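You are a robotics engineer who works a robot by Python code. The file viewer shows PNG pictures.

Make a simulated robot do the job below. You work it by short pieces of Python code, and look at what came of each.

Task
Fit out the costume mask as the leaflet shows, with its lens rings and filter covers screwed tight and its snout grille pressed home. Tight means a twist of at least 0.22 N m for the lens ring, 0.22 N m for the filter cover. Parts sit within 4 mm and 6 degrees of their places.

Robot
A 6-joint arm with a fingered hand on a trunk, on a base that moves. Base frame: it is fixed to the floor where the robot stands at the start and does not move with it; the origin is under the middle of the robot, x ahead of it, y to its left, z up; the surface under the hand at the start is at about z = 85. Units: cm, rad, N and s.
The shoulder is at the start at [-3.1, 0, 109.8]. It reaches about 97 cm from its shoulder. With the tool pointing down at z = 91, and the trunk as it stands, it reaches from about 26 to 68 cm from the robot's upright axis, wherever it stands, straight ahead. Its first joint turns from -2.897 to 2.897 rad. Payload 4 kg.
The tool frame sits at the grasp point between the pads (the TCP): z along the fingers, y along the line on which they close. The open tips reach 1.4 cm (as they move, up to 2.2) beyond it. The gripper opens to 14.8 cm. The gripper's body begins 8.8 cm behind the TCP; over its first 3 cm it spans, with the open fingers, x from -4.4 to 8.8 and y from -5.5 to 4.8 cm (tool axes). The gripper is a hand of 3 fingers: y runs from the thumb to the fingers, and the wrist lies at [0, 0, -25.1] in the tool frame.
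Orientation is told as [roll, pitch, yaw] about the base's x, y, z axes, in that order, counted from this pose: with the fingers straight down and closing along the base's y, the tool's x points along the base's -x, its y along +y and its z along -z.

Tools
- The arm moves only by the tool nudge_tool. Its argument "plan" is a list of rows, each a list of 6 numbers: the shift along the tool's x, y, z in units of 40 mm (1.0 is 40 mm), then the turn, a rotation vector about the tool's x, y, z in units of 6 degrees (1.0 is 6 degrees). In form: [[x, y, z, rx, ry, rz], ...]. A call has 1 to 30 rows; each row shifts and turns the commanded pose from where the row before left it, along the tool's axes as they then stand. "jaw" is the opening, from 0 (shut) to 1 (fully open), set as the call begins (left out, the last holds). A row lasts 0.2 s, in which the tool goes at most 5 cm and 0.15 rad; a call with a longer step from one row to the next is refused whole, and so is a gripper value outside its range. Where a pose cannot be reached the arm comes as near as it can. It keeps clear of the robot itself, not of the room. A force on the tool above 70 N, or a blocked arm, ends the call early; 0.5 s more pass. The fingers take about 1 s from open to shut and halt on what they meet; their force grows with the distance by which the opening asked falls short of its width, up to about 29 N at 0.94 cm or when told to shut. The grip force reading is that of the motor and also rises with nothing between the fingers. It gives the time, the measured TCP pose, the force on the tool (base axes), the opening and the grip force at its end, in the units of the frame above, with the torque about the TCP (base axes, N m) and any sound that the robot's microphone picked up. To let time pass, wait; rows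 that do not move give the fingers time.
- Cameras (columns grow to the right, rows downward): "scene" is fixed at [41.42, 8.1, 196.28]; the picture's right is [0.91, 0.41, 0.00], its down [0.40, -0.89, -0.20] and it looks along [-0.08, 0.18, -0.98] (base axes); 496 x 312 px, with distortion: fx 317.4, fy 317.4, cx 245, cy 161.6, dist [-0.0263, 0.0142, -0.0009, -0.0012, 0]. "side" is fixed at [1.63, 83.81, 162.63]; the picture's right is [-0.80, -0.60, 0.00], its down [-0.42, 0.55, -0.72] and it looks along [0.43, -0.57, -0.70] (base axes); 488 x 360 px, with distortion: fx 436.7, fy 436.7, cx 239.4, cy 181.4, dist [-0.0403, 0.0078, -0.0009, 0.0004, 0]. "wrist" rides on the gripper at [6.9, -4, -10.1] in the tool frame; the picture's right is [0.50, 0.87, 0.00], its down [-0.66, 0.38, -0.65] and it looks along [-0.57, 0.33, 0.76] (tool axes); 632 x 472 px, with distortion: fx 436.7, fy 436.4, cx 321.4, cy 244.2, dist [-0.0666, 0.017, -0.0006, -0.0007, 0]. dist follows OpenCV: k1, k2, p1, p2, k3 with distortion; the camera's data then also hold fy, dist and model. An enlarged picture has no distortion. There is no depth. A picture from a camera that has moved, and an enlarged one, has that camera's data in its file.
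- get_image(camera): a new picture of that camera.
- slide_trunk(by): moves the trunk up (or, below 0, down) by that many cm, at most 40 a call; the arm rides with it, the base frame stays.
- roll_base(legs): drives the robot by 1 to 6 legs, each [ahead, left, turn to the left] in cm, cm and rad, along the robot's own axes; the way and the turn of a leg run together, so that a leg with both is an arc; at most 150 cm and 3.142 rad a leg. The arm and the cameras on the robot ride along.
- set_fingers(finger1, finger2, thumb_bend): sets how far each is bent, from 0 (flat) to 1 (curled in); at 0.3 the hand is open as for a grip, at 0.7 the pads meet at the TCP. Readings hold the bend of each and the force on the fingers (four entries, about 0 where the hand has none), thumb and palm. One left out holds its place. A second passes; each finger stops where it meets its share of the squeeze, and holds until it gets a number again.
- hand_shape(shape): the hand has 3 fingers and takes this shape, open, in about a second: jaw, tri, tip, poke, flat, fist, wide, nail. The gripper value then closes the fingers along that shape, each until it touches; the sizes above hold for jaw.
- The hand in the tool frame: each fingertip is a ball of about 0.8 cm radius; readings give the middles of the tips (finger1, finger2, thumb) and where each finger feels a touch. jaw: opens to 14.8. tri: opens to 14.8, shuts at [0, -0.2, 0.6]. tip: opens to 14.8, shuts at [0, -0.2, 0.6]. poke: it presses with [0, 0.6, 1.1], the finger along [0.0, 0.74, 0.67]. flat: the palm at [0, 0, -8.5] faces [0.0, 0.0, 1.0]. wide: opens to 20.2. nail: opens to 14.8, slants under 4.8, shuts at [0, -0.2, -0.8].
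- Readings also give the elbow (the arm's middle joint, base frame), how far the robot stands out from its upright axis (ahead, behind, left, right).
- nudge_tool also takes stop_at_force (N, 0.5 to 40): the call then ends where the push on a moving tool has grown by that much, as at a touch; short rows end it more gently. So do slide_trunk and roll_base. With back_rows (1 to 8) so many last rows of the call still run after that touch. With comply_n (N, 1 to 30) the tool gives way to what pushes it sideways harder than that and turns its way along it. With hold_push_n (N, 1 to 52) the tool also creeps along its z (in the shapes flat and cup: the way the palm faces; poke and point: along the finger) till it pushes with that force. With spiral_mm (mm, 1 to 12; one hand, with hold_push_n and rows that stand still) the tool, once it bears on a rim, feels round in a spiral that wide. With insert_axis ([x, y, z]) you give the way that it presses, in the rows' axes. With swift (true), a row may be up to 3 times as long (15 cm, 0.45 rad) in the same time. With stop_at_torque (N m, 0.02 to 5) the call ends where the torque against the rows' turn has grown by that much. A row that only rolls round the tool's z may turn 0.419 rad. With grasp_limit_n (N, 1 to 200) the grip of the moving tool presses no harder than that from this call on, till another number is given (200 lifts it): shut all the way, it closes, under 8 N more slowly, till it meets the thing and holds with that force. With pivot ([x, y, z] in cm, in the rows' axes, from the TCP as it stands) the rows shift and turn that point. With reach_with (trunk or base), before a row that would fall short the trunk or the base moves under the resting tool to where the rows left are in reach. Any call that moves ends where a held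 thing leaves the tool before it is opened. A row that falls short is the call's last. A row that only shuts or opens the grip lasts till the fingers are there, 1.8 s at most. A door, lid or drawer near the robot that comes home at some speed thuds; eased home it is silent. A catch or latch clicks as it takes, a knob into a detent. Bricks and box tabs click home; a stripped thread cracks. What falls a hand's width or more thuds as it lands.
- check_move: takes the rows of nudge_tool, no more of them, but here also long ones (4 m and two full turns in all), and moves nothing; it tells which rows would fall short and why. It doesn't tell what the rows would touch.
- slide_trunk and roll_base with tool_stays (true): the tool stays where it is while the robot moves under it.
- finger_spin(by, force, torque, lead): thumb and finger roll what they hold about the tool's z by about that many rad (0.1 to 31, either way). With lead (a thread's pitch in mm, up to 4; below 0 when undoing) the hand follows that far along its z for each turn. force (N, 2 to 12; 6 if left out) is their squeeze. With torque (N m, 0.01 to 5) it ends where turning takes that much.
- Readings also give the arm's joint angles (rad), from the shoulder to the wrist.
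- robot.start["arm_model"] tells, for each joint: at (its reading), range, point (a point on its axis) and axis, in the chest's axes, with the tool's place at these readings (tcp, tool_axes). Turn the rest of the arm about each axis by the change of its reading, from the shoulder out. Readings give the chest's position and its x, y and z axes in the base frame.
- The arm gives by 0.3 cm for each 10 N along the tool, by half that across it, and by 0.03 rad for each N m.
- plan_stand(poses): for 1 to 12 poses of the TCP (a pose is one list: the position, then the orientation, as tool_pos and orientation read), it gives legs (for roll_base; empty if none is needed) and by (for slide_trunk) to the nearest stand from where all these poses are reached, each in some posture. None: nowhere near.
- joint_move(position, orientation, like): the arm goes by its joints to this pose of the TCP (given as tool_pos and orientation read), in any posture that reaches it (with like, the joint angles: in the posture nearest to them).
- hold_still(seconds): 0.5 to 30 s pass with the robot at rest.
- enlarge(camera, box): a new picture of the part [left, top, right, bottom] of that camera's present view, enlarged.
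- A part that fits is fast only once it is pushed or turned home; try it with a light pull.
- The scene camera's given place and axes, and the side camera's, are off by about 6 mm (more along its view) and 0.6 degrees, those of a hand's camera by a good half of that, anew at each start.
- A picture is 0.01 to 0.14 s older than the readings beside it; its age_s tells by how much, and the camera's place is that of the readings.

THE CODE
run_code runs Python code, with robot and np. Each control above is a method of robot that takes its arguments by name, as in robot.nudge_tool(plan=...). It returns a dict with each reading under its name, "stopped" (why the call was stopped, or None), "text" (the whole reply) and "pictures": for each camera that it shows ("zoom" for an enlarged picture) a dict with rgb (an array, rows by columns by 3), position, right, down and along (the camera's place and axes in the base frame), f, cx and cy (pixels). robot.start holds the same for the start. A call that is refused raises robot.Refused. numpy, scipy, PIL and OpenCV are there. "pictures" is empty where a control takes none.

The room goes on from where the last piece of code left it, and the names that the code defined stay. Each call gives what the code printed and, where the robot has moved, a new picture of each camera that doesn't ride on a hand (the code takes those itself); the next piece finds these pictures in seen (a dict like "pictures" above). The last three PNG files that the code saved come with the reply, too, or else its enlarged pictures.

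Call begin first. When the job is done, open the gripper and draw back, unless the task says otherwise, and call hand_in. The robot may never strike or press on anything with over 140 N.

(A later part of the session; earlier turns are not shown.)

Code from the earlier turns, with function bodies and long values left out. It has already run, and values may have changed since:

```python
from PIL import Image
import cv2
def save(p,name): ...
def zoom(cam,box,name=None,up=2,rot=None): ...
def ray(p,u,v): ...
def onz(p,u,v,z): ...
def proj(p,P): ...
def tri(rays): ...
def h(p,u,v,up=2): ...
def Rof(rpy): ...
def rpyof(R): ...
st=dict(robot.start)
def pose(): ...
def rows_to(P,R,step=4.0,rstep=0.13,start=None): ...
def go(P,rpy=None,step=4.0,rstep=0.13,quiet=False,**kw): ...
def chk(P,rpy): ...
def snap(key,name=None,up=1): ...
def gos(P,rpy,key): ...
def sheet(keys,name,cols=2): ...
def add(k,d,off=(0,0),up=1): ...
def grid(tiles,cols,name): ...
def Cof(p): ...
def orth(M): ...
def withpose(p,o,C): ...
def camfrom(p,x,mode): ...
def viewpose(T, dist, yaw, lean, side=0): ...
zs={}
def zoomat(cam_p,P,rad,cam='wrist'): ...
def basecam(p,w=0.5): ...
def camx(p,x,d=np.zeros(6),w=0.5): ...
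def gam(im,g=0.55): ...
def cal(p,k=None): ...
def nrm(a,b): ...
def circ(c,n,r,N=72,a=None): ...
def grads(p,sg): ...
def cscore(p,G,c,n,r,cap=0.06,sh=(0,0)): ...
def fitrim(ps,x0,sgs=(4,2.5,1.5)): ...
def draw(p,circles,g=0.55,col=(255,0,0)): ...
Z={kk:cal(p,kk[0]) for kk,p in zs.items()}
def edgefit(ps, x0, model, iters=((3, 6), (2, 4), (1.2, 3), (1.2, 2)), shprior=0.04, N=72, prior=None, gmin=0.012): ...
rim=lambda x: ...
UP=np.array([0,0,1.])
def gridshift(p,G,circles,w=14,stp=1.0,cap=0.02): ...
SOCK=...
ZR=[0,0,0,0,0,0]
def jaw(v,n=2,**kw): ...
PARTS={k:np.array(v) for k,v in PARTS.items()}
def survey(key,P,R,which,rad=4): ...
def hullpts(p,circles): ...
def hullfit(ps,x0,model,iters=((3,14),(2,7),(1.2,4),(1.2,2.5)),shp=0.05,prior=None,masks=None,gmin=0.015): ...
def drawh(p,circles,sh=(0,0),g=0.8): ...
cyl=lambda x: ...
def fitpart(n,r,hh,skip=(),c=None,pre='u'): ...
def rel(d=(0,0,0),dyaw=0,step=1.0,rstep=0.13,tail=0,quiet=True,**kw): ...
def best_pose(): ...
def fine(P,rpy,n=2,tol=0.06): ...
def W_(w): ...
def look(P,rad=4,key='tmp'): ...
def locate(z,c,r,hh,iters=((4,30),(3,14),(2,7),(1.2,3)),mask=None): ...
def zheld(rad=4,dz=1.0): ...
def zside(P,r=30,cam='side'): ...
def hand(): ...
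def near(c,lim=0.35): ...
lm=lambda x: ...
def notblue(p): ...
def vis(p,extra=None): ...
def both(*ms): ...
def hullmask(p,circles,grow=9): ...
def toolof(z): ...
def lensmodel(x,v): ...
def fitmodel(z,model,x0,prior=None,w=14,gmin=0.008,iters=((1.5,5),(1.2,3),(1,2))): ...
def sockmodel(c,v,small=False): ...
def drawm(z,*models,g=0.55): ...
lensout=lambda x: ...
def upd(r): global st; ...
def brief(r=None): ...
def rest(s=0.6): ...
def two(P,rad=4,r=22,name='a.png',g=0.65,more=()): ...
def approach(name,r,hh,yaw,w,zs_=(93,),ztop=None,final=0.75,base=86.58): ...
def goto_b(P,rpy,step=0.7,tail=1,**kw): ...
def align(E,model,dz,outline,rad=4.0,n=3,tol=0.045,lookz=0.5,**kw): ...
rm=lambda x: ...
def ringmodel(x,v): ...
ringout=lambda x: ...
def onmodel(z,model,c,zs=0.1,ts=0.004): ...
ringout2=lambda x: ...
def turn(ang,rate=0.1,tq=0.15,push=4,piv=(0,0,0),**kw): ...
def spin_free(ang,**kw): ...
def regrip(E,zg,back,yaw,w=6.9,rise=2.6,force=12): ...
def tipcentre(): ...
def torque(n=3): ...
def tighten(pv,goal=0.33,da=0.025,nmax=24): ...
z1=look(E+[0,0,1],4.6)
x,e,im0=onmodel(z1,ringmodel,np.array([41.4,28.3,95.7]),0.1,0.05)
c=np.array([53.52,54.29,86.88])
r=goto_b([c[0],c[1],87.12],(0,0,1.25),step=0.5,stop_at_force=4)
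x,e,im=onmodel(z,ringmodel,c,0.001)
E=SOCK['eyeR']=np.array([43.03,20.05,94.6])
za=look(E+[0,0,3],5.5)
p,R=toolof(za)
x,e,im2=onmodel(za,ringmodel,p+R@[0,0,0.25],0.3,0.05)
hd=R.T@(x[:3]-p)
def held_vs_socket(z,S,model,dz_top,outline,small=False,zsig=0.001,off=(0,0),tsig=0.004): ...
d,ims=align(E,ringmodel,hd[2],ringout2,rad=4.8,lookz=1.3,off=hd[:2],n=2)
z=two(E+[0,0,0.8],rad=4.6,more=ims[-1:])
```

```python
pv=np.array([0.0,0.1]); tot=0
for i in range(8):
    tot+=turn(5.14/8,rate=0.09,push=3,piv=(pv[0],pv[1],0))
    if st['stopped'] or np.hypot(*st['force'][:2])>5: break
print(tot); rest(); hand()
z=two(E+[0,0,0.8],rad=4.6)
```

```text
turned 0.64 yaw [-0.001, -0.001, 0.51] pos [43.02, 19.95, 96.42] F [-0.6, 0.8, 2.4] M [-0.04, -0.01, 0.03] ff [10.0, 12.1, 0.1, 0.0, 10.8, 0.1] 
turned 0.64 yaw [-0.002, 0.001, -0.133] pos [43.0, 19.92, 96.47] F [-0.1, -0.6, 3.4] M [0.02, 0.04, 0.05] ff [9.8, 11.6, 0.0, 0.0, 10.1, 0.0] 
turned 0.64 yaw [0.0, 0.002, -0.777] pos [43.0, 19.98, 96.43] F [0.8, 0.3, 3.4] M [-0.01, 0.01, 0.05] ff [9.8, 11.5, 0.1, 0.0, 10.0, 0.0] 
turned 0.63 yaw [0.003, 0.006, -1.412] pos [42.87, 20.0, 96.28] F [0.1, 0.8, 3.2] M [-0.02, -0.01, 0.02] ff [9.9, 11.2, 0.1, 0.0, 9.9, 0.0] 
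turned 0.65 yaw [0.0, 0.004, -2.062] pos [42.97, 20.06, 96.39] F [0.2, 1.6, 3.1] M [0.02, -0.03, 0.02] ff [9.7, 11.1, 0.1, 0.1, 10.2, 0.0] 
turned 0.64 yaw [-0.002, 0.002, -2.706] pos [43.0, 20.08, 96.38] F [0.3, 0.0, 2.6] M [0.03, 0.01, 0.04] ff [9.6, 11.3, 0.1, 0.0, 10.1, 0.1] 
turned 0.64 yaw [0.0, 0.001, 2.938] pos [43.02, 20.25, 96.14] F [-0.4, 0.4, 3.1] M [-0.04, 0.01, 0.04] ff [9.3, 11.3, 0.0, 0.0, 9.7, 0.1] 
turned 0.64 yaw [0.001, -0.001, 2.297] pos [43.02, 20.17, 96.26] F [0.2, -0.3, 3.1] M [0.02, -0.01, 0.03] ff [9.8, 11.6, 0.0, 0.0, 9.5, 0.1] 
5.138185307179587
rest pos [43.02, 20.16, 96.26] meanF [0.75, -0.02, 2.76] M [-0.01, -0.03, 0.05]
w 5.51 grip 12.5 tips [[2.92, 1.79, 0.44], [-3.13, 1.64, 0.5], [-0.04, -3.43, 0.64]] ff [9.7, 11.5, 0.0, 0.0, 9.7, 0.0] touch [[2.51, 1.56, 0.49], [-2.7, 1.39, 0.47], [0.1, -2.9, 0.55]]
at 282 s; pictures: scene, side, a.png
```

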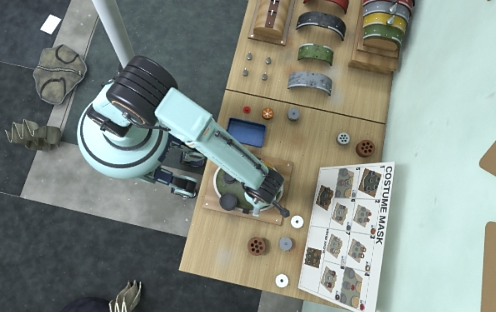

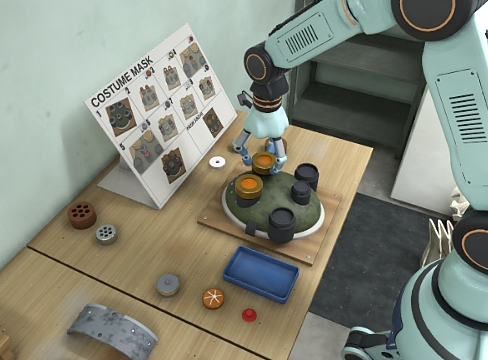

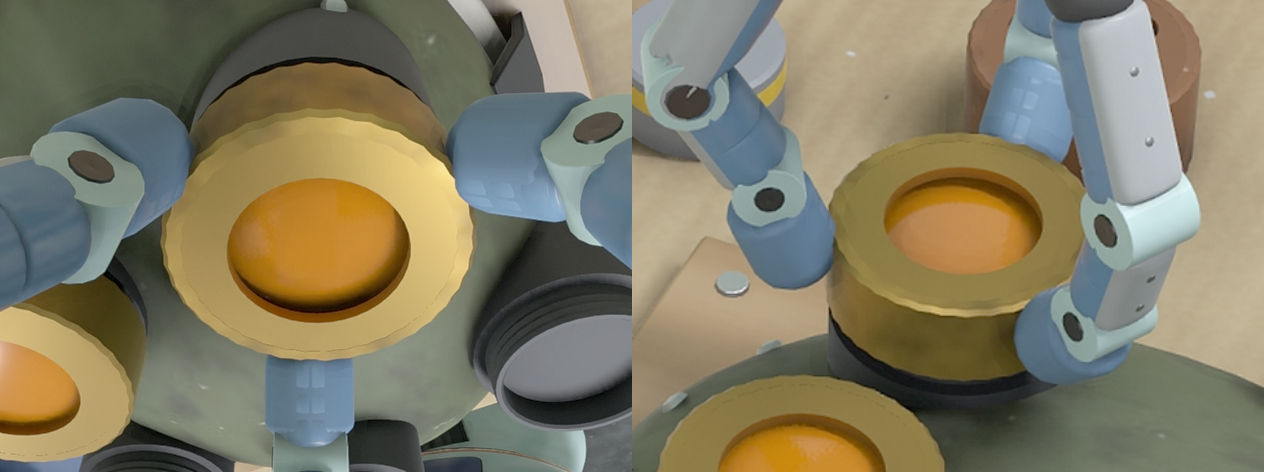

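```python
regrip(np.array([43.02,20.05]),96.24,4.54,0.55); pv=tipcentre(); print(pv)
for i in range(6):
    tot+=turn(0.64,rate=0.08,push=3,tq=0.13,piv=(pv[0],pv[1],0))
    if st['stopped'] or np.hypot(*st['force'][:2])>5 or st['moment'][2]>0.13: break
else:
    for i in range(2):
        tot+=turn(0.4,rate=0.04,push=3,tq=0.12,piv=(pv[0],pv[1],0))
        if st['stopped'] or st['moment'][2]>0.13: break
print(tot,st.get("joints allow a turn about the tool's z of")); rest(); hand()
z=two(E+[0,0,0.8],rad=4.6)
```

```text
rest pos [43.15, 19.95, 96.13] meanF [-0.47, -0.31, -0.11] M [0.01, -0.03, 0.0]
w 5.46 grip 12.1 tips [[3.07, 1.75, 0.45], [-3.01, 1.81, 0.49], [-0.01, -3.37, 0.59]] ff [9.5, 9.4, 0.0, 0.0, 9.3, 0.0] touch [[2.66, 1.37, 0.58], [-2.52, 1.54, 0.52], [-0.07, -2.84, 0.61]]
[0.013 0.102]
turned 0.63 yaw [-0.001, 0.001, -0.088] pos [42.99, 19.98, 95.99] F [1.0, 0.7, 3.1] M [-0.02, 0.02, 0.03] ff [10.0, 10.2, 0.0, 0.1, 9.8, 0.0] 
turned 0.64 yaw [-0.003, -0.002, -0.728] pos [43.04, 19.93, 96.1] F [-0.5, 0.3, 2.3] M [-0.01, 0.0, 0.03] ff [9.5, 10.5, 0.0, 0.0, 9.8, 0.0] 
turned 0.64 yaw [-0.002, -0.002, -1.367] pos [42.99, 19.97, 96.07] F [0.1, 0.5, 2.4] M [-0.01, 0.0, 0.03] ff [9.7, 10.4, 0.0, 0.1, 9.5, 0.1] 
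turned 0.64 yaw [0.0, -0.001, -2.008] pos [42.89, 20.08, 95.91] F [-0.1, 0.8, 3.3] M [0.02, 0.01, 0.05] ff [9.9, 10.3, 0.1, 0.0, 9.6, 0.0] 
turned 0.64 yaw [0.0, -0.001, -2.647] pos [42.92, 20.13, 95.88] F [1.1, 0.7, 2.2] M [-0.03, 0.02, 0.02] ff [9.8, 10.1, 0.0, 0.0, 9.6, 0.0] 
turned 0.64 yaw [-0.002, 0.002, 2.998] pos [43.09, 20.01, 95.91] F [-0.2, 0.4, 2.6] M [-0.02, -0.04, 0.03] ff [10.2, 9.5, 0.1, 0.0, 10.0, 0.1] 
turned 0.40 yaw [0.001, 0.0, 2.602] pos [43.12, 20.03, 95.89] F [0.0, 0.0, 3.2] M [0.03, -0.02, 0.12] ff [10.4, 9.3, 0.1, 0.1, 9.2, 0.0] 
turned 0.16 yaw [0.001, 0.0, 2.441] pos [43.14, 20.02, 95.9] F [0.4, -0.3, 1.3] M [-0.03, -0.01, 0.21] ff [9.8, 9.7, 0.1, 0.0, 9.3, 0.0] stopped in row 5: the torque grew by the amount asked; the commanded pose is now the measured one
9.525370614359174 [0.873, -5.061]
rest pos [43.14, 20.02, 95.9] meanF [0.2, -0.28, 0.59] M [0.01, -0.01, 0.19]
w 5.53 grip 12.2 tips [[3.09, 1.77, 0.53], [-3.04, 1.8, 0.49], [-0.01, -3.37, 0.59]] ff [9.9, 9.8, 0.1, 0.1, 9.1, 0.1] touch [[2.76, 1.31, 0.5], [-2.49, 1.53, 0.48], [-0.11, -2.79, 0.62]]
at 309 s; pictures: scene, side, a.png
```

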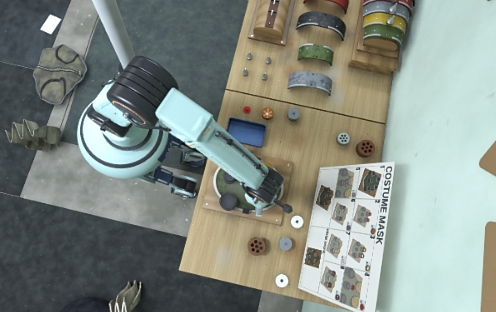

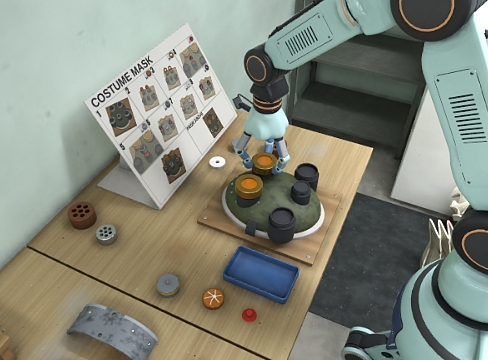

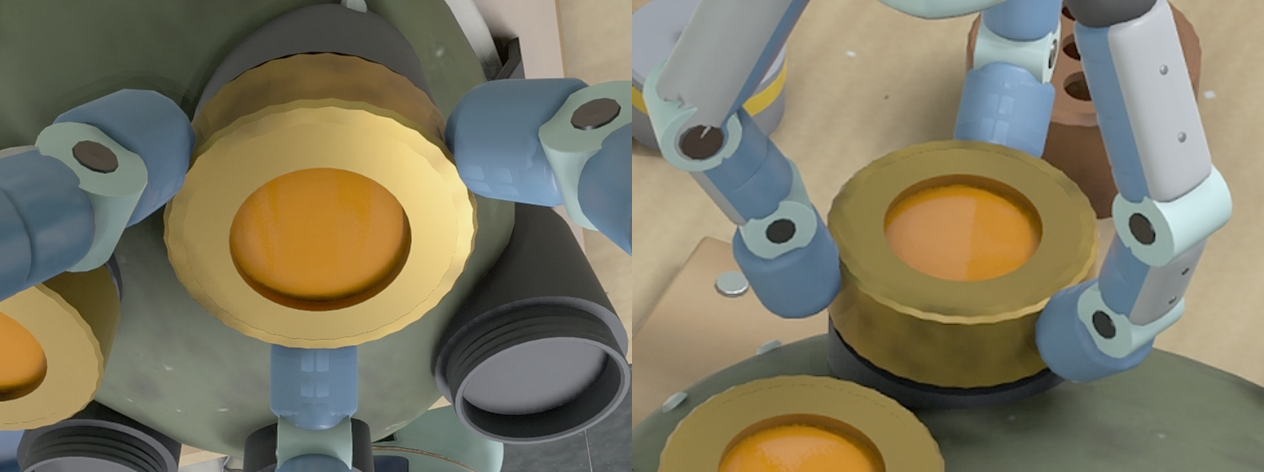

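```python
tot+=tighten(pv,goal=0.335); hand()
jaw(W_(6.9),n=3); rest(); rel((0,0,2.6),step=0.6)
z1=look(E+[0,0,1],4.6); x,e,im0=onmodel(z1,ringmodel,np.array([43.03,20.05,95.75]),0.1,0.05); print('ring R',x,e)
rel((0,0,5),step=1.5)
spin_free(-3.0)
print(st['orientation'],st['joint angles'])
for P,y in [((32,46,98),-2.6),((30,50,96),-2.0),((26,49,88),-1.0),((26,49,88),-2.0),((26,49,88),0.0),((26,44,98),0.8)]: print(P,y,chk(P,(0,0,y)).split('\n')[0])
Image.fromarray(im0).save('a.png')
```

```text
0.025 [0.29 0.29 0.31] yaw 2.423 F [0.3, -0.7, 0.7] 
0.050 [0.32 0.33 0.34] yaw 2.397 F [-0.4, -0.5, -0.2] 
0.075 [0.38 0.35 0.35] yaw 2.374 F [0.0, -0.6, -0.2] 
w 5.5 grip 12.2 tips [[3.03, 1.8, 0.48], [-3.04, 1.8, 0.49], [0.0, -3.4, 0.49]] ff [9.2, 9.5, 0.0, 0.0, 9.6, 0.0] touch [[2.68, 1.47, 0.51], [-2.46, 1.46, 0.48], [-0.14, -2.82, 0.5]]
rest pos [42.94, 20.15, 95.91] meanF [0.03, -0.27, -0.09] M [0.02, -0.01, 0.05]
ring R [42.997 19.991 95.778 -0.002 -0.002] 0.23829703221101328
[0.0, 0.0, -0.921] [0.295, 0.208, 0.0, 1.772, 0.052, 1.016, -0.778]
(32, 46, 98) -2.6 every row is in reach
(30, 50, 96) -2.0 every row is in reach
(26, 49, 88) -1.0 every row is in reach
(26, 49, 88) -2.0 every row is in reach
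(26, 49, 88) 0.0 every row is in reach
(26, 44, 98) 0.8 every row is in reach
at 321 s; pictures: scene, side, a.png
```

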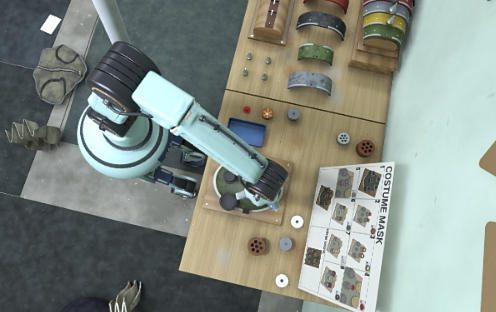

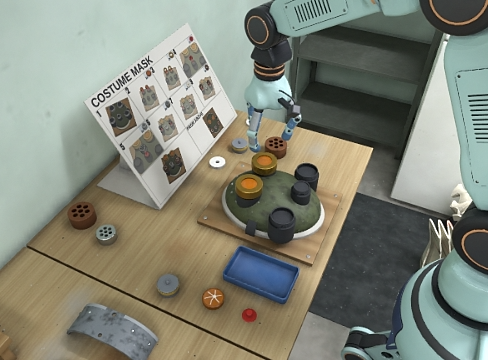

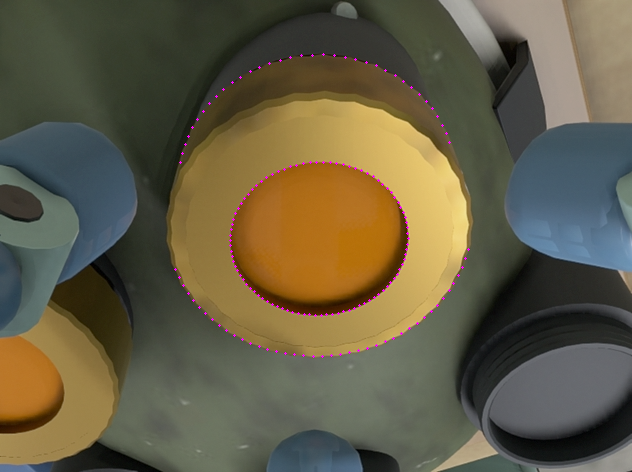

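```python
go((27,46,104),(0,0,-0.9),step=3,quiet=True)
survey('v0',(23,50,93),(0,0,-0.9),['valve'],2.4)
survey('v1',(28,52,93),(0,0,-2.6),['valve'],2.4)
survey('v2',(26,46,94),(0,0,0.8),['valve'],2.4)
grid([gam(zs[(k,'valve')]['rgb'],0.8) for k in ['v0','v1','v2']],2,'a.png')
```

```text
t 325.0 pos [22.95, 50.08, 92.86] ori [0.0, -0.004, -0.899] F [0.5, 0.2, 1.3] M [0.01, 0.04, 0.03] w 7.0 grip 0.0 stop 
t 328.6 pos [28.1, 52.03, 93.12] ori [-0.008, -0.007, -2.591] F [0.3, -0.3, 0.6] M [0.05, -0.01, -0.02] w 7.0 grip 0.0 stop 
v2 would fall short: row 5, 6, 7, 8, 9, 10 (row 5: joint 6 at its end (1 is at the shoulder); short by 0.4 cm and 0.192 rad; another posture of the arm reaches the last pose; with reach_with the robot looks for a place from which the rows are in reach)
fingertips at the last pose, as now bent (base frame): [[21.7, 44.8, 93.5], [27.0, 50.0, 93.4], [28.9, 43.0, 93.4]]
Traceback (most recent call last):
  File "code55", line 6, in <module>
    grid([gam(zs[(k,'valve')]['rgb'],0.8) for k in ['v0','v1','v2']],2,'a.png')
              ~~^^^^^^^^^^^^^
KeyError: ('v2', 'valve')
at 329 s; pictures: scene, side, 561_zoom.png, 566_zoom.png
```

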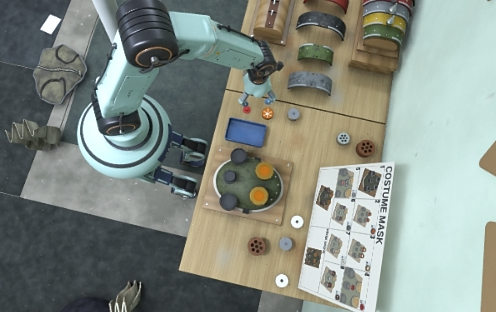

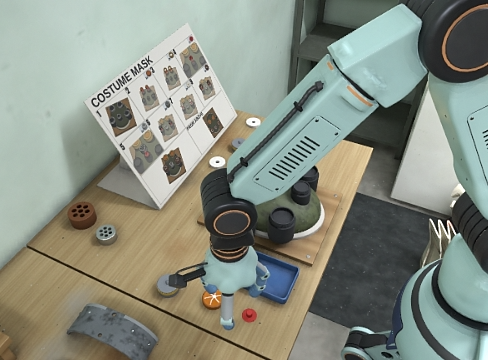

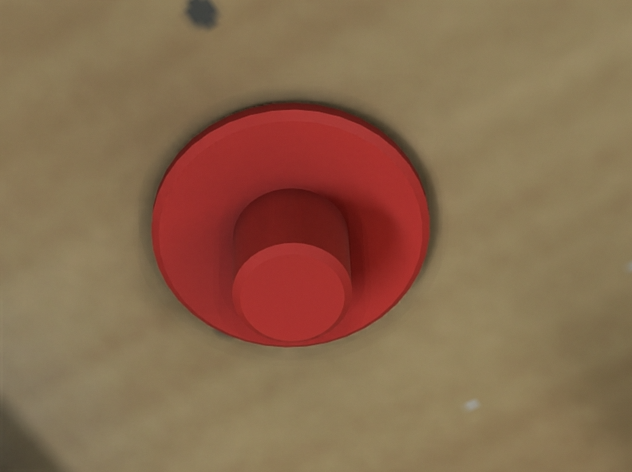

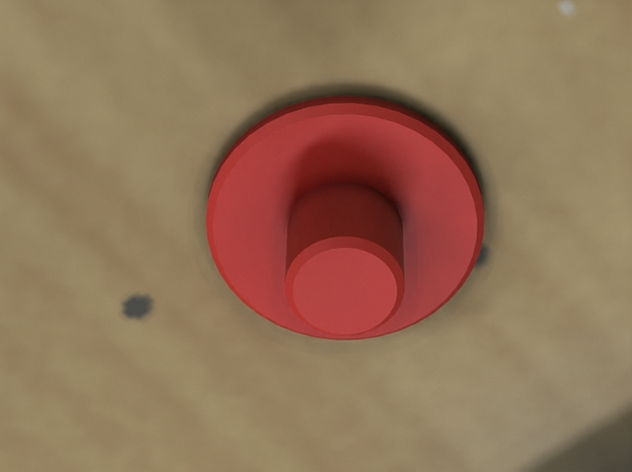

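```python
a,b=Z[('v0','valve')],Z[('v1','valve')]
top=tri([ray(a,292,299),ray(b,345,291)]); fl=tri([ray(a,291,226),ray(b,346,221)]); print(top,fl)
d=(top[0]-a['position'])@a['along']; print('stem r',60*d/a['f'],'flat r',52*d/a['f']); d=(fl[0]-a['position'])@a['along']; print('flange r',139*d/a['f'])
vm=lambda x:[(x[:3],UP,x[3]),(x[:3]-[0,0,x[4]],UP,x[5],near(x[:3],-0.01)),(x[:3]-[0,0,x[6]],UP,x[5],near(x[:3],0.3))]
x,sh,e,fr=edgefit([a,b],np.r_[top[0],0.52,top[0][2]-fl[0][2],1.44,top[0][2]-fl[0][2]+0.15],vm,iters=((2,7),(1.2,4),(1.2,3),(1,2)),shprior=0.005,gmin=0.005); print(x,e,fr,sh)
grid([drawh(p,[m[:3] for m in vm(x)],s_) for p,s_ in zip((a,b),sh)],2,'a.png')
```

```text
(array([26.187, 48.877, 86.192]), [0.011407769883577938, 0.01140776988357432]) (array([26.181, 48.876, 84.867]), [0.007087665789308178, 0.007087665789303374])
stem r 0.6034133082180811 flat r 0.5229582004556703
flange r 1.4693194061645891
[26.185 48.876 86.186  0.524  1.188  1.458  1.336] 0.18336526513705262 0.5949074074074074 [[-0.803  0.265]
 [-1.163 -0.272]]
at 329 s; pictures: a.png
```

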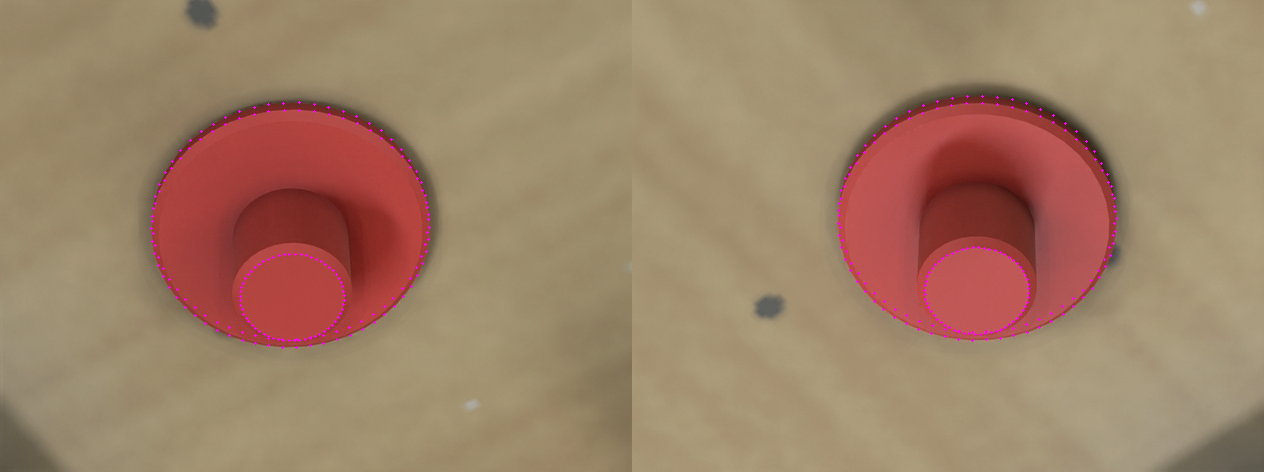

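```python
def valvemodel(x,v):
    n=nrm(*x[3:5]); c=np.array(x[:3])
    return [(c,n,0.524,v),(c-n*1.19,n,1.458,both(v,near(c,-0.01))),(c-n*1.336,n,1.458,both(v,near(c,0.3)))]
valveout=lambda x:[(x[:3],UP,0.6),(x[:3]-[0,0,1.15],UP,1.46),(x[:3]-[0,0,1.34],UP,1.46)]
c=np.array([26.185,48.876,86.25])
go((c[0],c[1],92),(0,0,-0.9),step=1.5,quiet=True); jaw(W_(2.0),n=3); hand()
print(chk(SOCK['snout']+[0,0,1.5],(0,0,-0.9)).split('\n')[0])
goto_b([c[0],c[1],88.6],(0,0,-0.9))
z=look(c-[0,0,.5],2.8); x,e,im=onmodel(z,valvemodel,c,0.001); p,R=toolof(z); print(x,e,p,tipcentre())
Image.fromarray(im).save('a.png')
```

```text
w 2.07 grip 0.0 tips [[1.44, 0.89, 0.63], [-1.53, 0.88, 0.56], [0.0, -1.81, 0.59]] ff [0.1, 0.0, 0.1, 0.0, 0.0, 0.1] touch None
every row is in reach
[26.076 48.975 86.25  -0.     0.002] 0.18675065641880573 [26.263 48.786 88.707] [-0.042 -0.054]
at 335 s; pictures: scene, side, a.png
```

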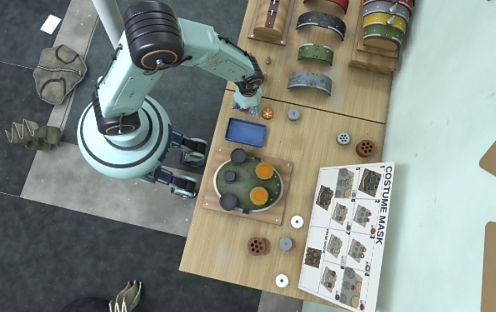

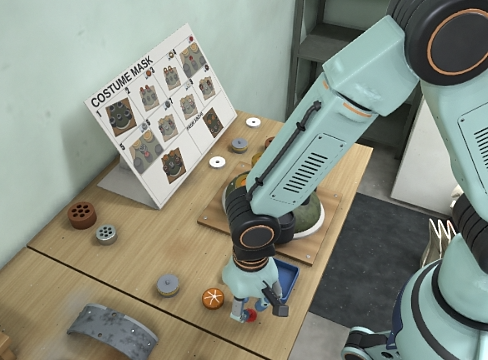

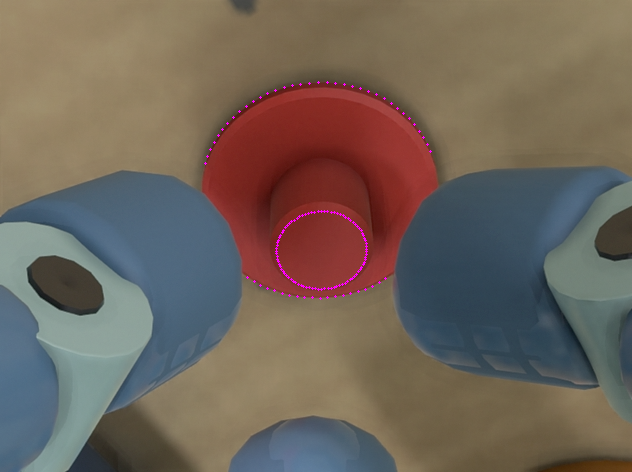

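```python
rel((-0.15,0.15,-1.2),step=0.5,tail=1)
rel((0,0,-1.3),step=0.1,stop_at_force=2.5,quiet=False); rest(); hand()
z=look(c-[0,0,.5],2.8); x,e,im=onmodel(z,valvemodel,c,0.001); p,R=toolof(z); print(x,e,p,tipcentre())
s_=zside(c,22); grid([im,cv2.resize(s_['rgb'],(632,472))],2,'a.png')
```

```text
t 339.0 pos [26.13, 48.99, 86.51] ori [0.002, -0.005, -0.9] F [-0.1, 0.0, 0.9] M [0.03, 0.02, 0.03] w 2.08 grip 0.1 stop stopped in row 12: the force on the tool changed by as much as was asked; the commanded po
rest pos [26.13, 49.0, 86.51] meanF [0.09, -0.5, 0.27] M [-0.02, 0.01, 0.0]
w 2.08 grip 0.0 tips [[1.44, 0.89, 0.63], [-1.5, 0.87, 0.52], [0.0, -1.81, 0.59]] ff [0.1, 0.4, 0.0, 0.0, 0.0, 0.1] touch None
[26.203 48.939 86.25   0.001  0.001] 0.25725716742381793 [26.133 48.952 86.502] [-0.024 -0.065]
at 340 s; pictures: scene, side, a.png
```

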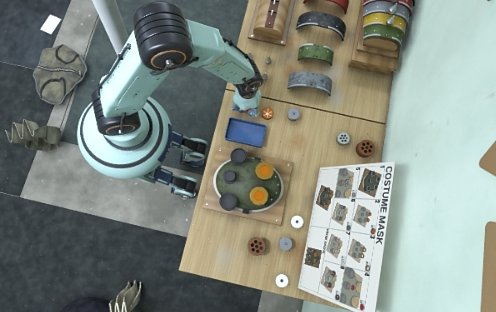

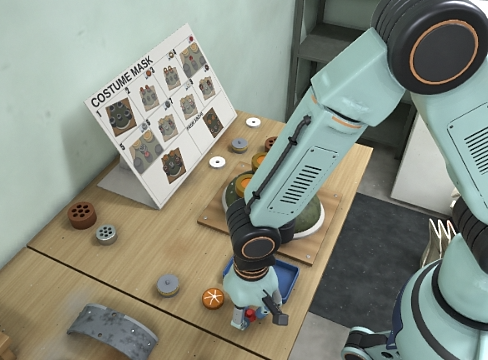

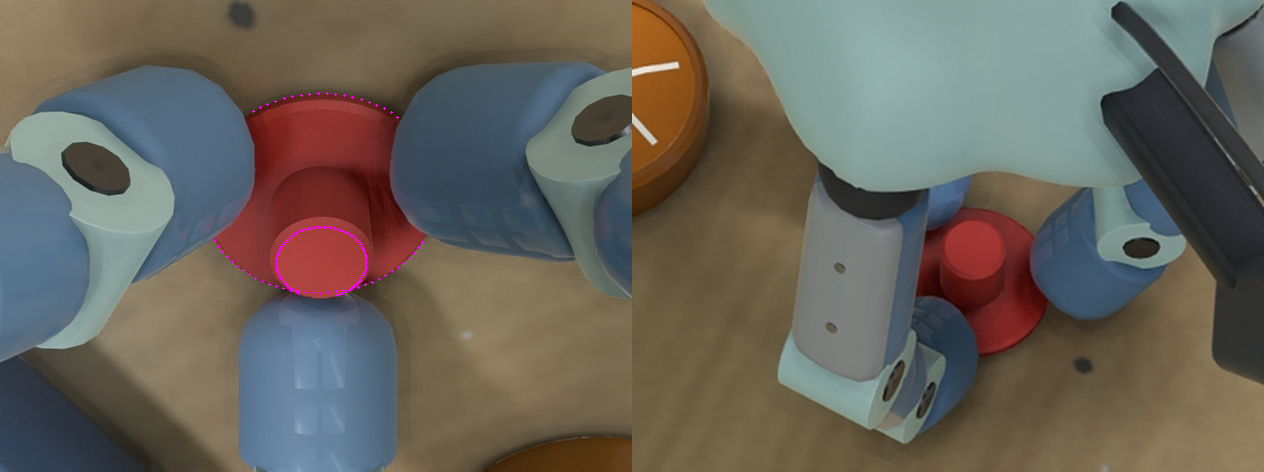

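```python
rel((0.03,0,0.19),tail=1,quiet=False)
upd(robot.nudge_tool(plan=[ZR]*4,jaw=0.0,grasp_limit_n=5)); rest(); hand()
z1=look(c-[0,0,.5],2.8); s1=zside(c,22)
rel((0,0,1.2),step=0.25,quiet=False); hand()
z=zheld(2.8); p,R=toolof(z); x,e,im=onmodel(z,valvemodel,p+R@[0,0,0.42],0.2,0.1); print(x,e,R.T@(x[:3]-p),tipcentre())
s_=zside(c+[0,0,1.2],22); grid([z1['rgb'],cv2.resize(s1['rgb'],(632,472)),im,cv2.resize(s_['rgb'],(632,472))],2,'a.png')
```

```text
t 340.2 pos [26.09, 49.04, 86.74] ori [0.002, -0.005, -0.9] F [0.6, -0.8, 0.2] M [0.01, 0.01, 0.02] w 2.08 grip 0.1 stop 
rest pos [26.09, 49.04, 86.76] meanF [-0.22, 0.05, 0.96] M [0.0, 0.01, 0.0]
w 1.3 grip 3.8 tips [[1.27, 0.75, 0.59], [-1.3, 0.68, 0.58], [-0.01, -1.42, 0.57]] ff [3.7, 3.3, 0.0, 0.0, 3.1, 0.1] touch [[1.22, 0.49, 1.55], [-1.27, 0.44, 1.47], [-0.07, -1.41, 1.22]]
t 343.5 pos [26.01, 48.83, 87.86] ori [0.004, -0.005, -0.9] F [0.0, 0.1, -1.3] M [0.01, -0.02, 0.04] w 1.29 grip 4.2 stop 
w 1.29 grip 4.2 tips [[1.08, 0.62, 0.43], [-1.13, 0.61, 0.57], [0.03, -1.34, 0.55]] ff [1.8, 1.7, 0.1, 0.1, 2.0, 0.0] touch [[0.5, 0.36, 0.53], [-0.6, 0.2, 0.45], [-0.16, -0.72, 0.56]]
[26.094 48.825 87.396 -0.009  0.029] 0.23869565543557522 [-0.076  0.026  0.46 ] [-0.022 -0.05 ]
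at 344 s; pictures: scene, side, a.png
```

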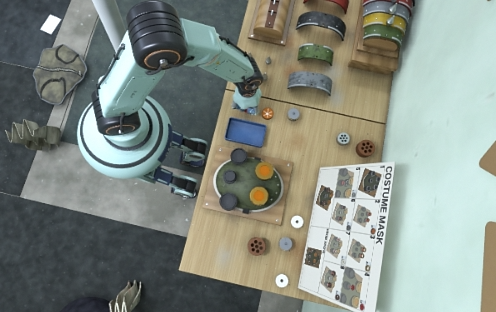

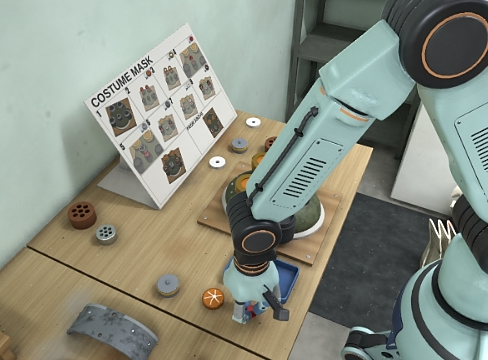

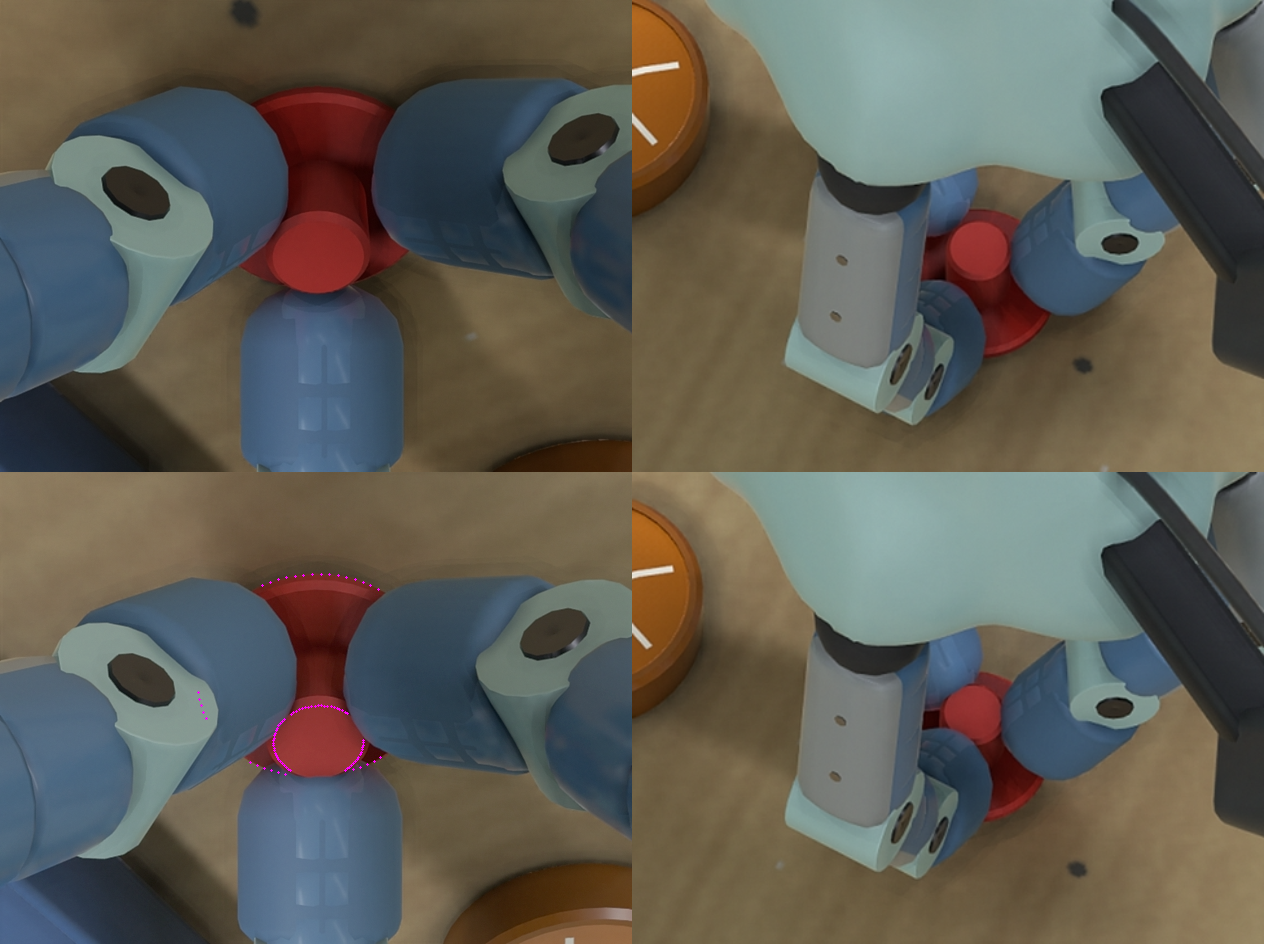

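```python
def heldfit(model,dz,rad,zs=0.2,ts=0.1):
    z=zheld(rad); p,R=toolof(z); x,e,im=onmodel(z,model,p+R@[0,0,dz],zs,ts); hd=R.T@(x[:3]-p); print('held',hd,'tilt',x[3:5],'e %.2f'%e); return hd,im
rest(3); hand(); hd,im1=heldfit(valvemodel,0.46,2.8)
rel((1.5,0,0),step=1.5); rel((-1.5,0,0.5),step=1.5); rest(2); hand(); hd,im2=heldfit(valvemodel,0.46,2.8)
grid([im1,im2],2,'a.png')
```

```text
rest pos [26.02, 48.84, 87.84] meanF [-0.05, -0.13, -0.14] M [-0.03, 0.02, 0.02]
w 1.22 grip 4.8 tips [[1.08, 0.62, 0.43], [-1.05, 0.55, 0.51], [0.03, -1.34, 0.55]] ff [2.0, 4.5, 0.0, 0.0, 3.9, 0.0] touch [[0.4, 0.21, 0.44], [-0.58, 0.31, 0.63], [-0.12, -0.71, 0.63]]
held [-0.065 -0.014  0.458] tilt [0.001 0.011] e 0.19
rest pos [26.0, 48.93, 88.36] meanF [0.13, 0.23, -0.13] M [0.0, -0.01, -0.04]
w 1.19 grip 5.3 tips [[1.04, 0.51, 0.49], [-1.05, 0.55, 0.51], [0.03, -1.34, 0.55]] ff [2.4, 4.0, 0.0, 0.0, 4.2, 0.0] touch [[0.49, 0.31, 0.63], [-0.55, 0.17, 0.47], [-0.08, -0.7, 0.58]]
held [-0.027 -0.023  0.47 ] tilt [-0.009  0.017] e 0.23
at 350 s; pictures: scene, side, a.png
```

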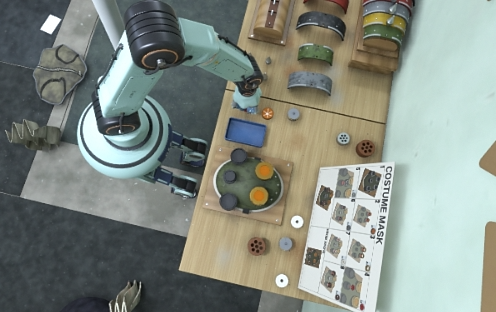

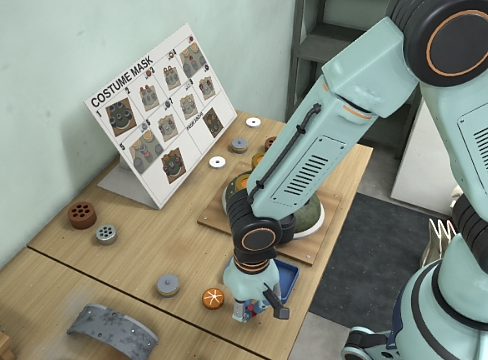

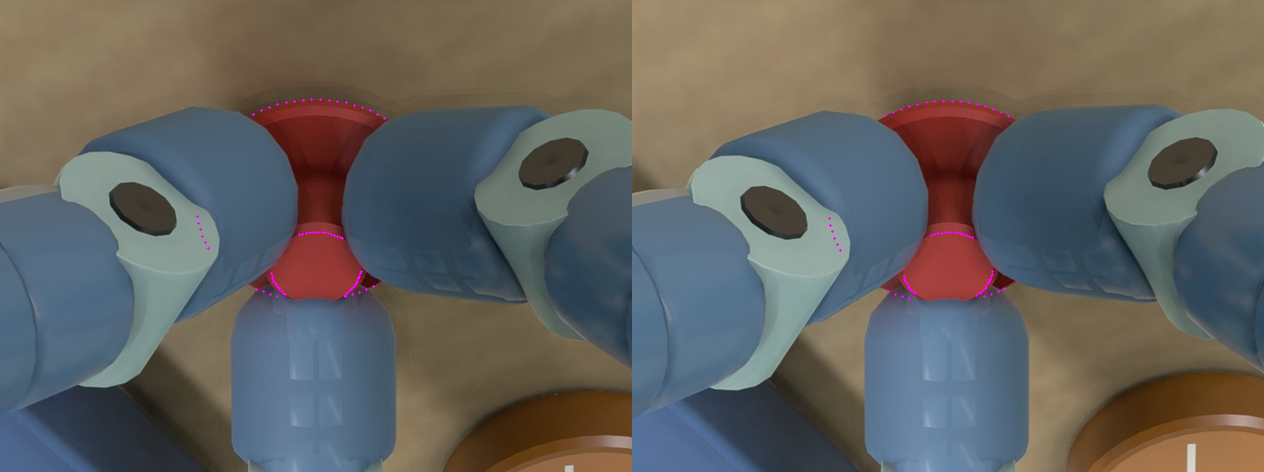

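```python
go((28,42,92),step=1.2,quiet=True)
go((29,39,100.5),step=1.2,quiet=True)
E=SOCK['snout']=np.array([31.8,22.15,95.7])
go((E[0],E[1],100.3),(0,0,-0.9),step=1.5,quiet=True); hand()
za=look(E+[0,0,1.5],3.8); x,y,im1=held_vs_socket(za,E,valvemodel,0.46,valveout,small=True,off=(-.03,-.02))
rel((y[0]-x[0],y[1]-x[1],97.95-toolof(za)[0][2]),step=0.5,tail=1)
d,ims=align(E,valvemodel,0.46,valveout,rad=3.2,lookz=0.4,off=(-.03,-.02),small=True)
s_=zside(E+[0,0,1],20)
grid([im1]+ims[-1:]+[cv2.resize(gam(s_['rgb'],.7),(632,472))],2,'a.png'); brief()
```

```text
w 1.1 grip 4.6 tips [[1.04, 0.62, 0.59], [-1.05, 0.55, 0.51], [-0.04, -1.21, 0.48]] ff [2.4, 4.5, 0.0, 0.0, 3.7, 0.1] touch [[0.57, 0.36, 0.65], [-0.66, 0.18, 0.64], [-0.13, -0.78, 0.64]]
held [31.779 22.247 99.806  0.    -0.   ] tool [0.045 0.098 0.46 ] e 0.49 | socket vs map [-0.067  0.031 -0.   ] e 0.50 0.38 | move [-0.046 -0.067]
held [31.653 22.178 97.406 -0.014  0.001] tool [ 0.105 -0.053  0.46 ] e 0.47 | socket vs map [-0.11   0.044 -0.001] e 0.59 0.31 | move [0.036 0.017]
t 357.8 pos [31.79, 22.09, 97.84] ori [-0.005, 0.0, -0.889] F [-0.9, -0.1, -0.3] M [0.02, -0.02, 0.01] w 1.21 grip 5.0 stop
at 358 s; pictures: scene, side, a.png
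```

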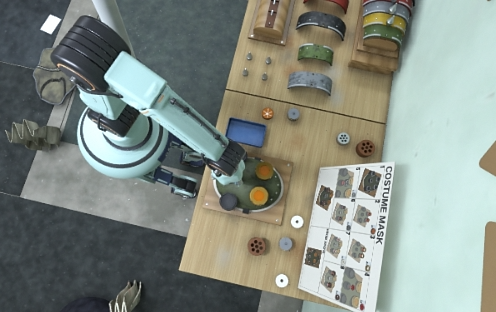

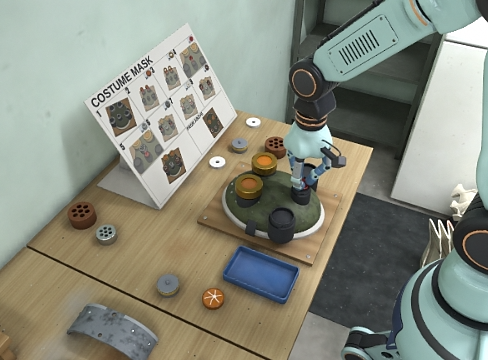

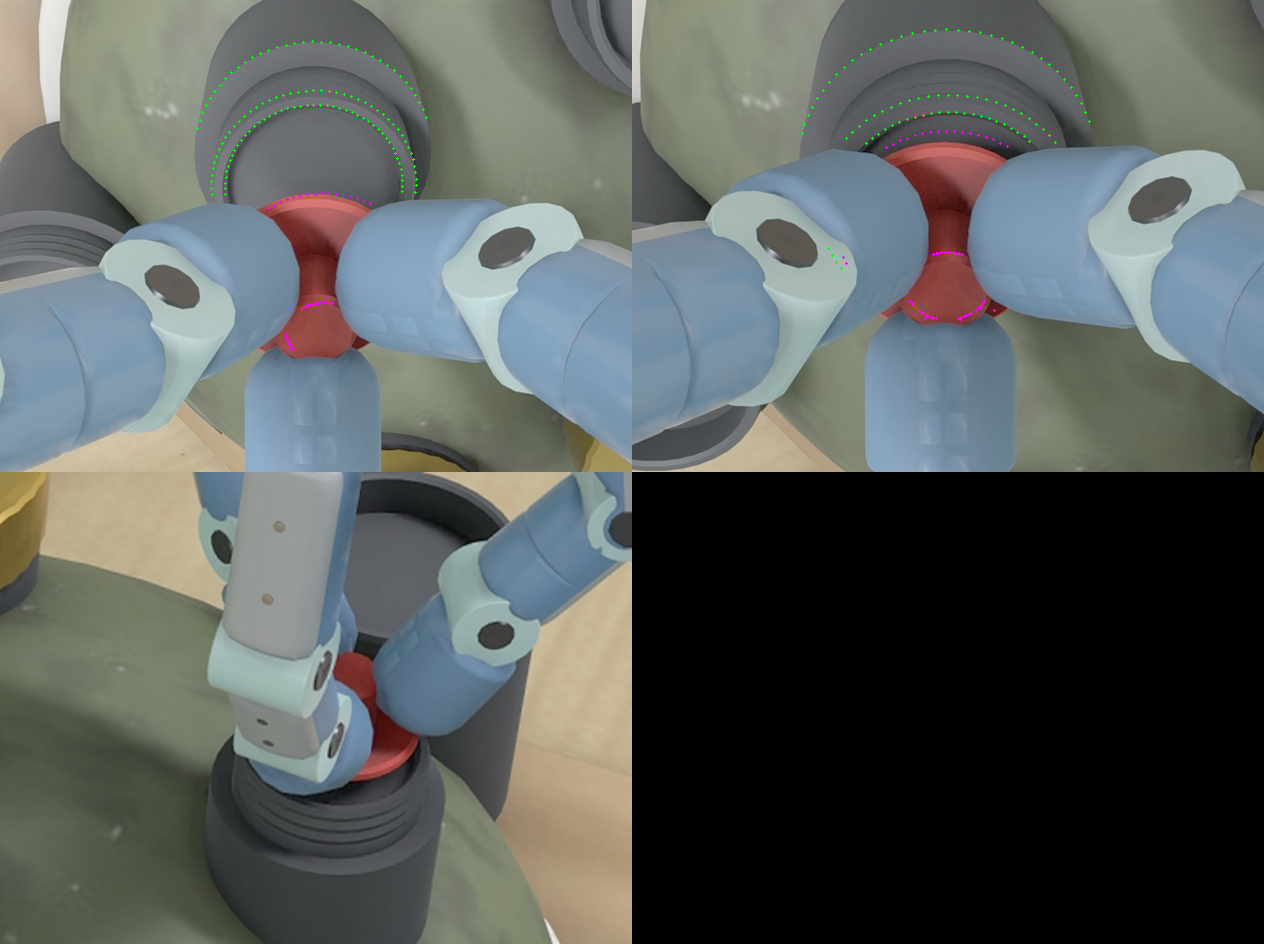

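```python
rel((-0.07,0.05,-0.2),tail=1)
z0=look(E+[0,0,0.3],2.6)
rel((0,0,-0.9),step=0.07,stop_at_force=2.2,quiet=False); rest(); hand()
z=two(E+[0,0,0.3],rad=2.6,r=18,more=[gam(z0['rgb'],.65)])
```

```text
t 360.4 pos [31.77, 22.02, 97.42] ori [-0.005, 0.0, -0.89] F [-0.1, 0.6, -0.1] M [0.03, 0.0, 0.0] w 1.18 grip 5.1 stop stopped in row 8: the force on the tool changed by as much as was asked; the commanded pos
rest pos [31.77, 22.02, 97.42] meanF [0.29, -0.03, 0.33] M [0.02, -0.02, 0.02]
w 1.18 grip 5.0 tips [[1.04, 0.58, 0.56], [-1.01, 0.64, 0.4], [-0.04, -1.21, 0.48]] ff [3.1, 4.1, 0.0, 0.0, 4.5, 0.1] touch [[0.48, 0.47, 0.64], [-0.63, 0.3, 0.51], [-0.11, -0.68, 0.72]]
at 361 s; pictures: scene, side, a.png
```

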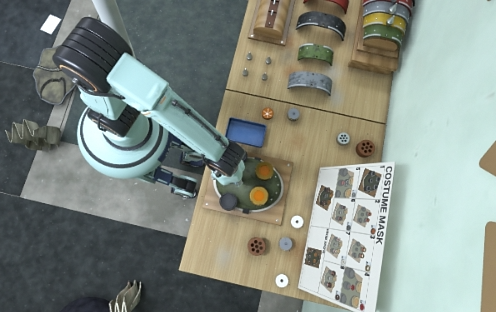

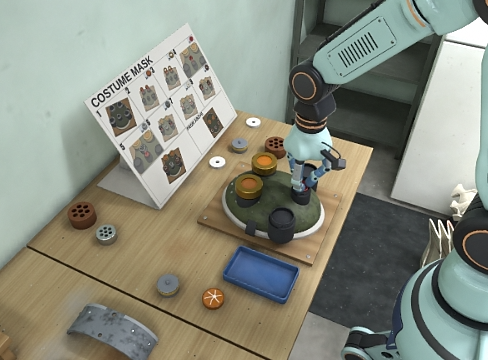

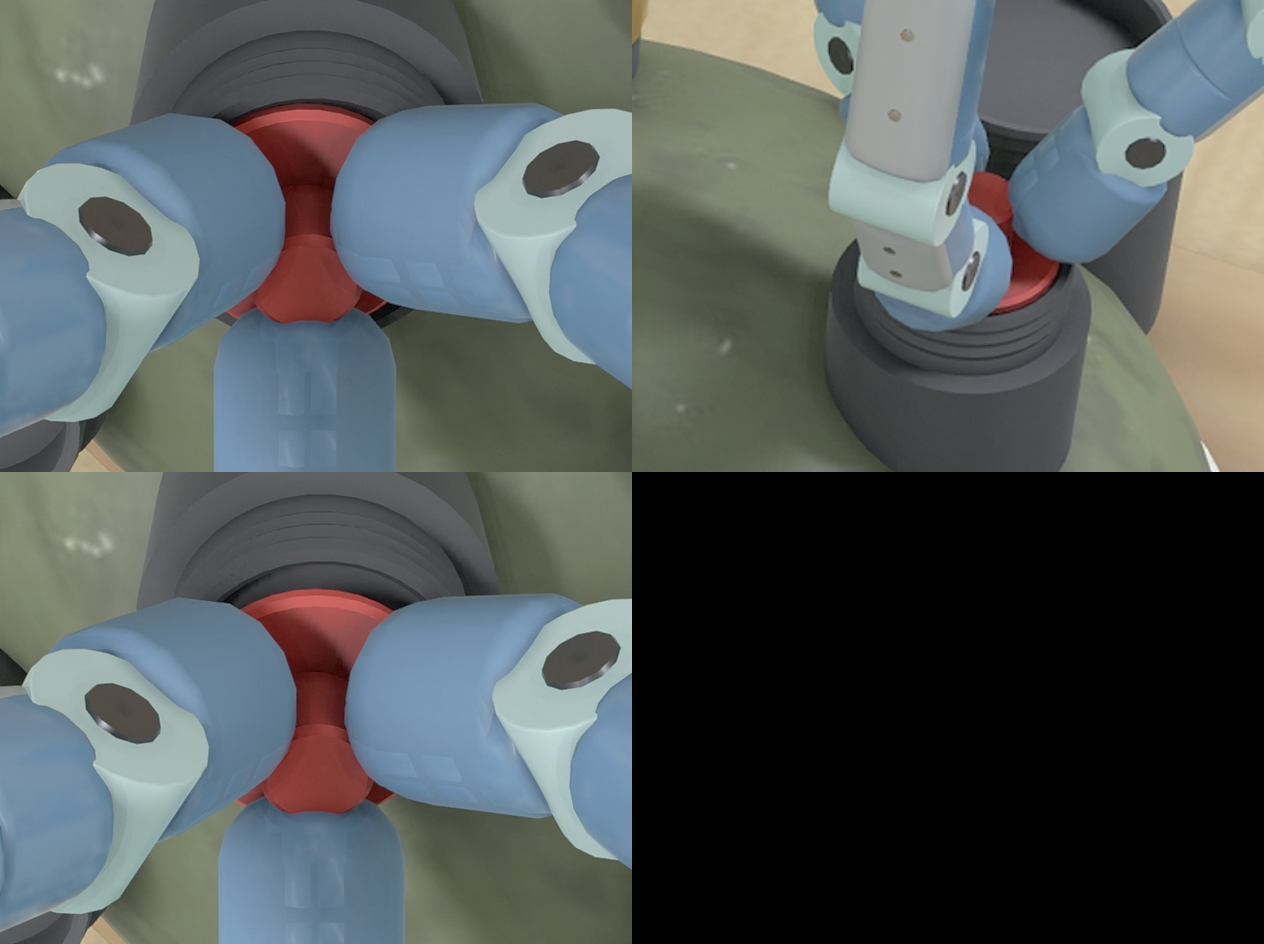

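```python
jaw(W_(2.6),n=3); hand()
rel((0,0,1.5),step=0.4); jaw(W_(5.8),n=3); rel((0,0,1),step=0.5)
z=two(E+[0,0,0.3],rad=2.8,r=18)
v=vis(z); x,e,fr=fitmodel(z,lambda x:valvemodel(x,v)[:2],np.r_[E+[0,0,1.1],0,0],prior=lambda x:np.r_[(x[:2]-E[:2])/0.05]); print(x,e,fr)
```

```text
w 2.69 grip 0.0 tips [[1.85, 0.98, 0.64], [-1.79, 1.0, 0.56], [0.02, -2.03, 0.49]] ff [0.0, 0.0, 0.0, 0.0, 0.0, 0.1] touch None
[31.768 22.05  96.759 -0.001 -0.   ] 0.26829371489822906 0.6944444444444444
at 365 s; pictures: scene, side, a.png
```

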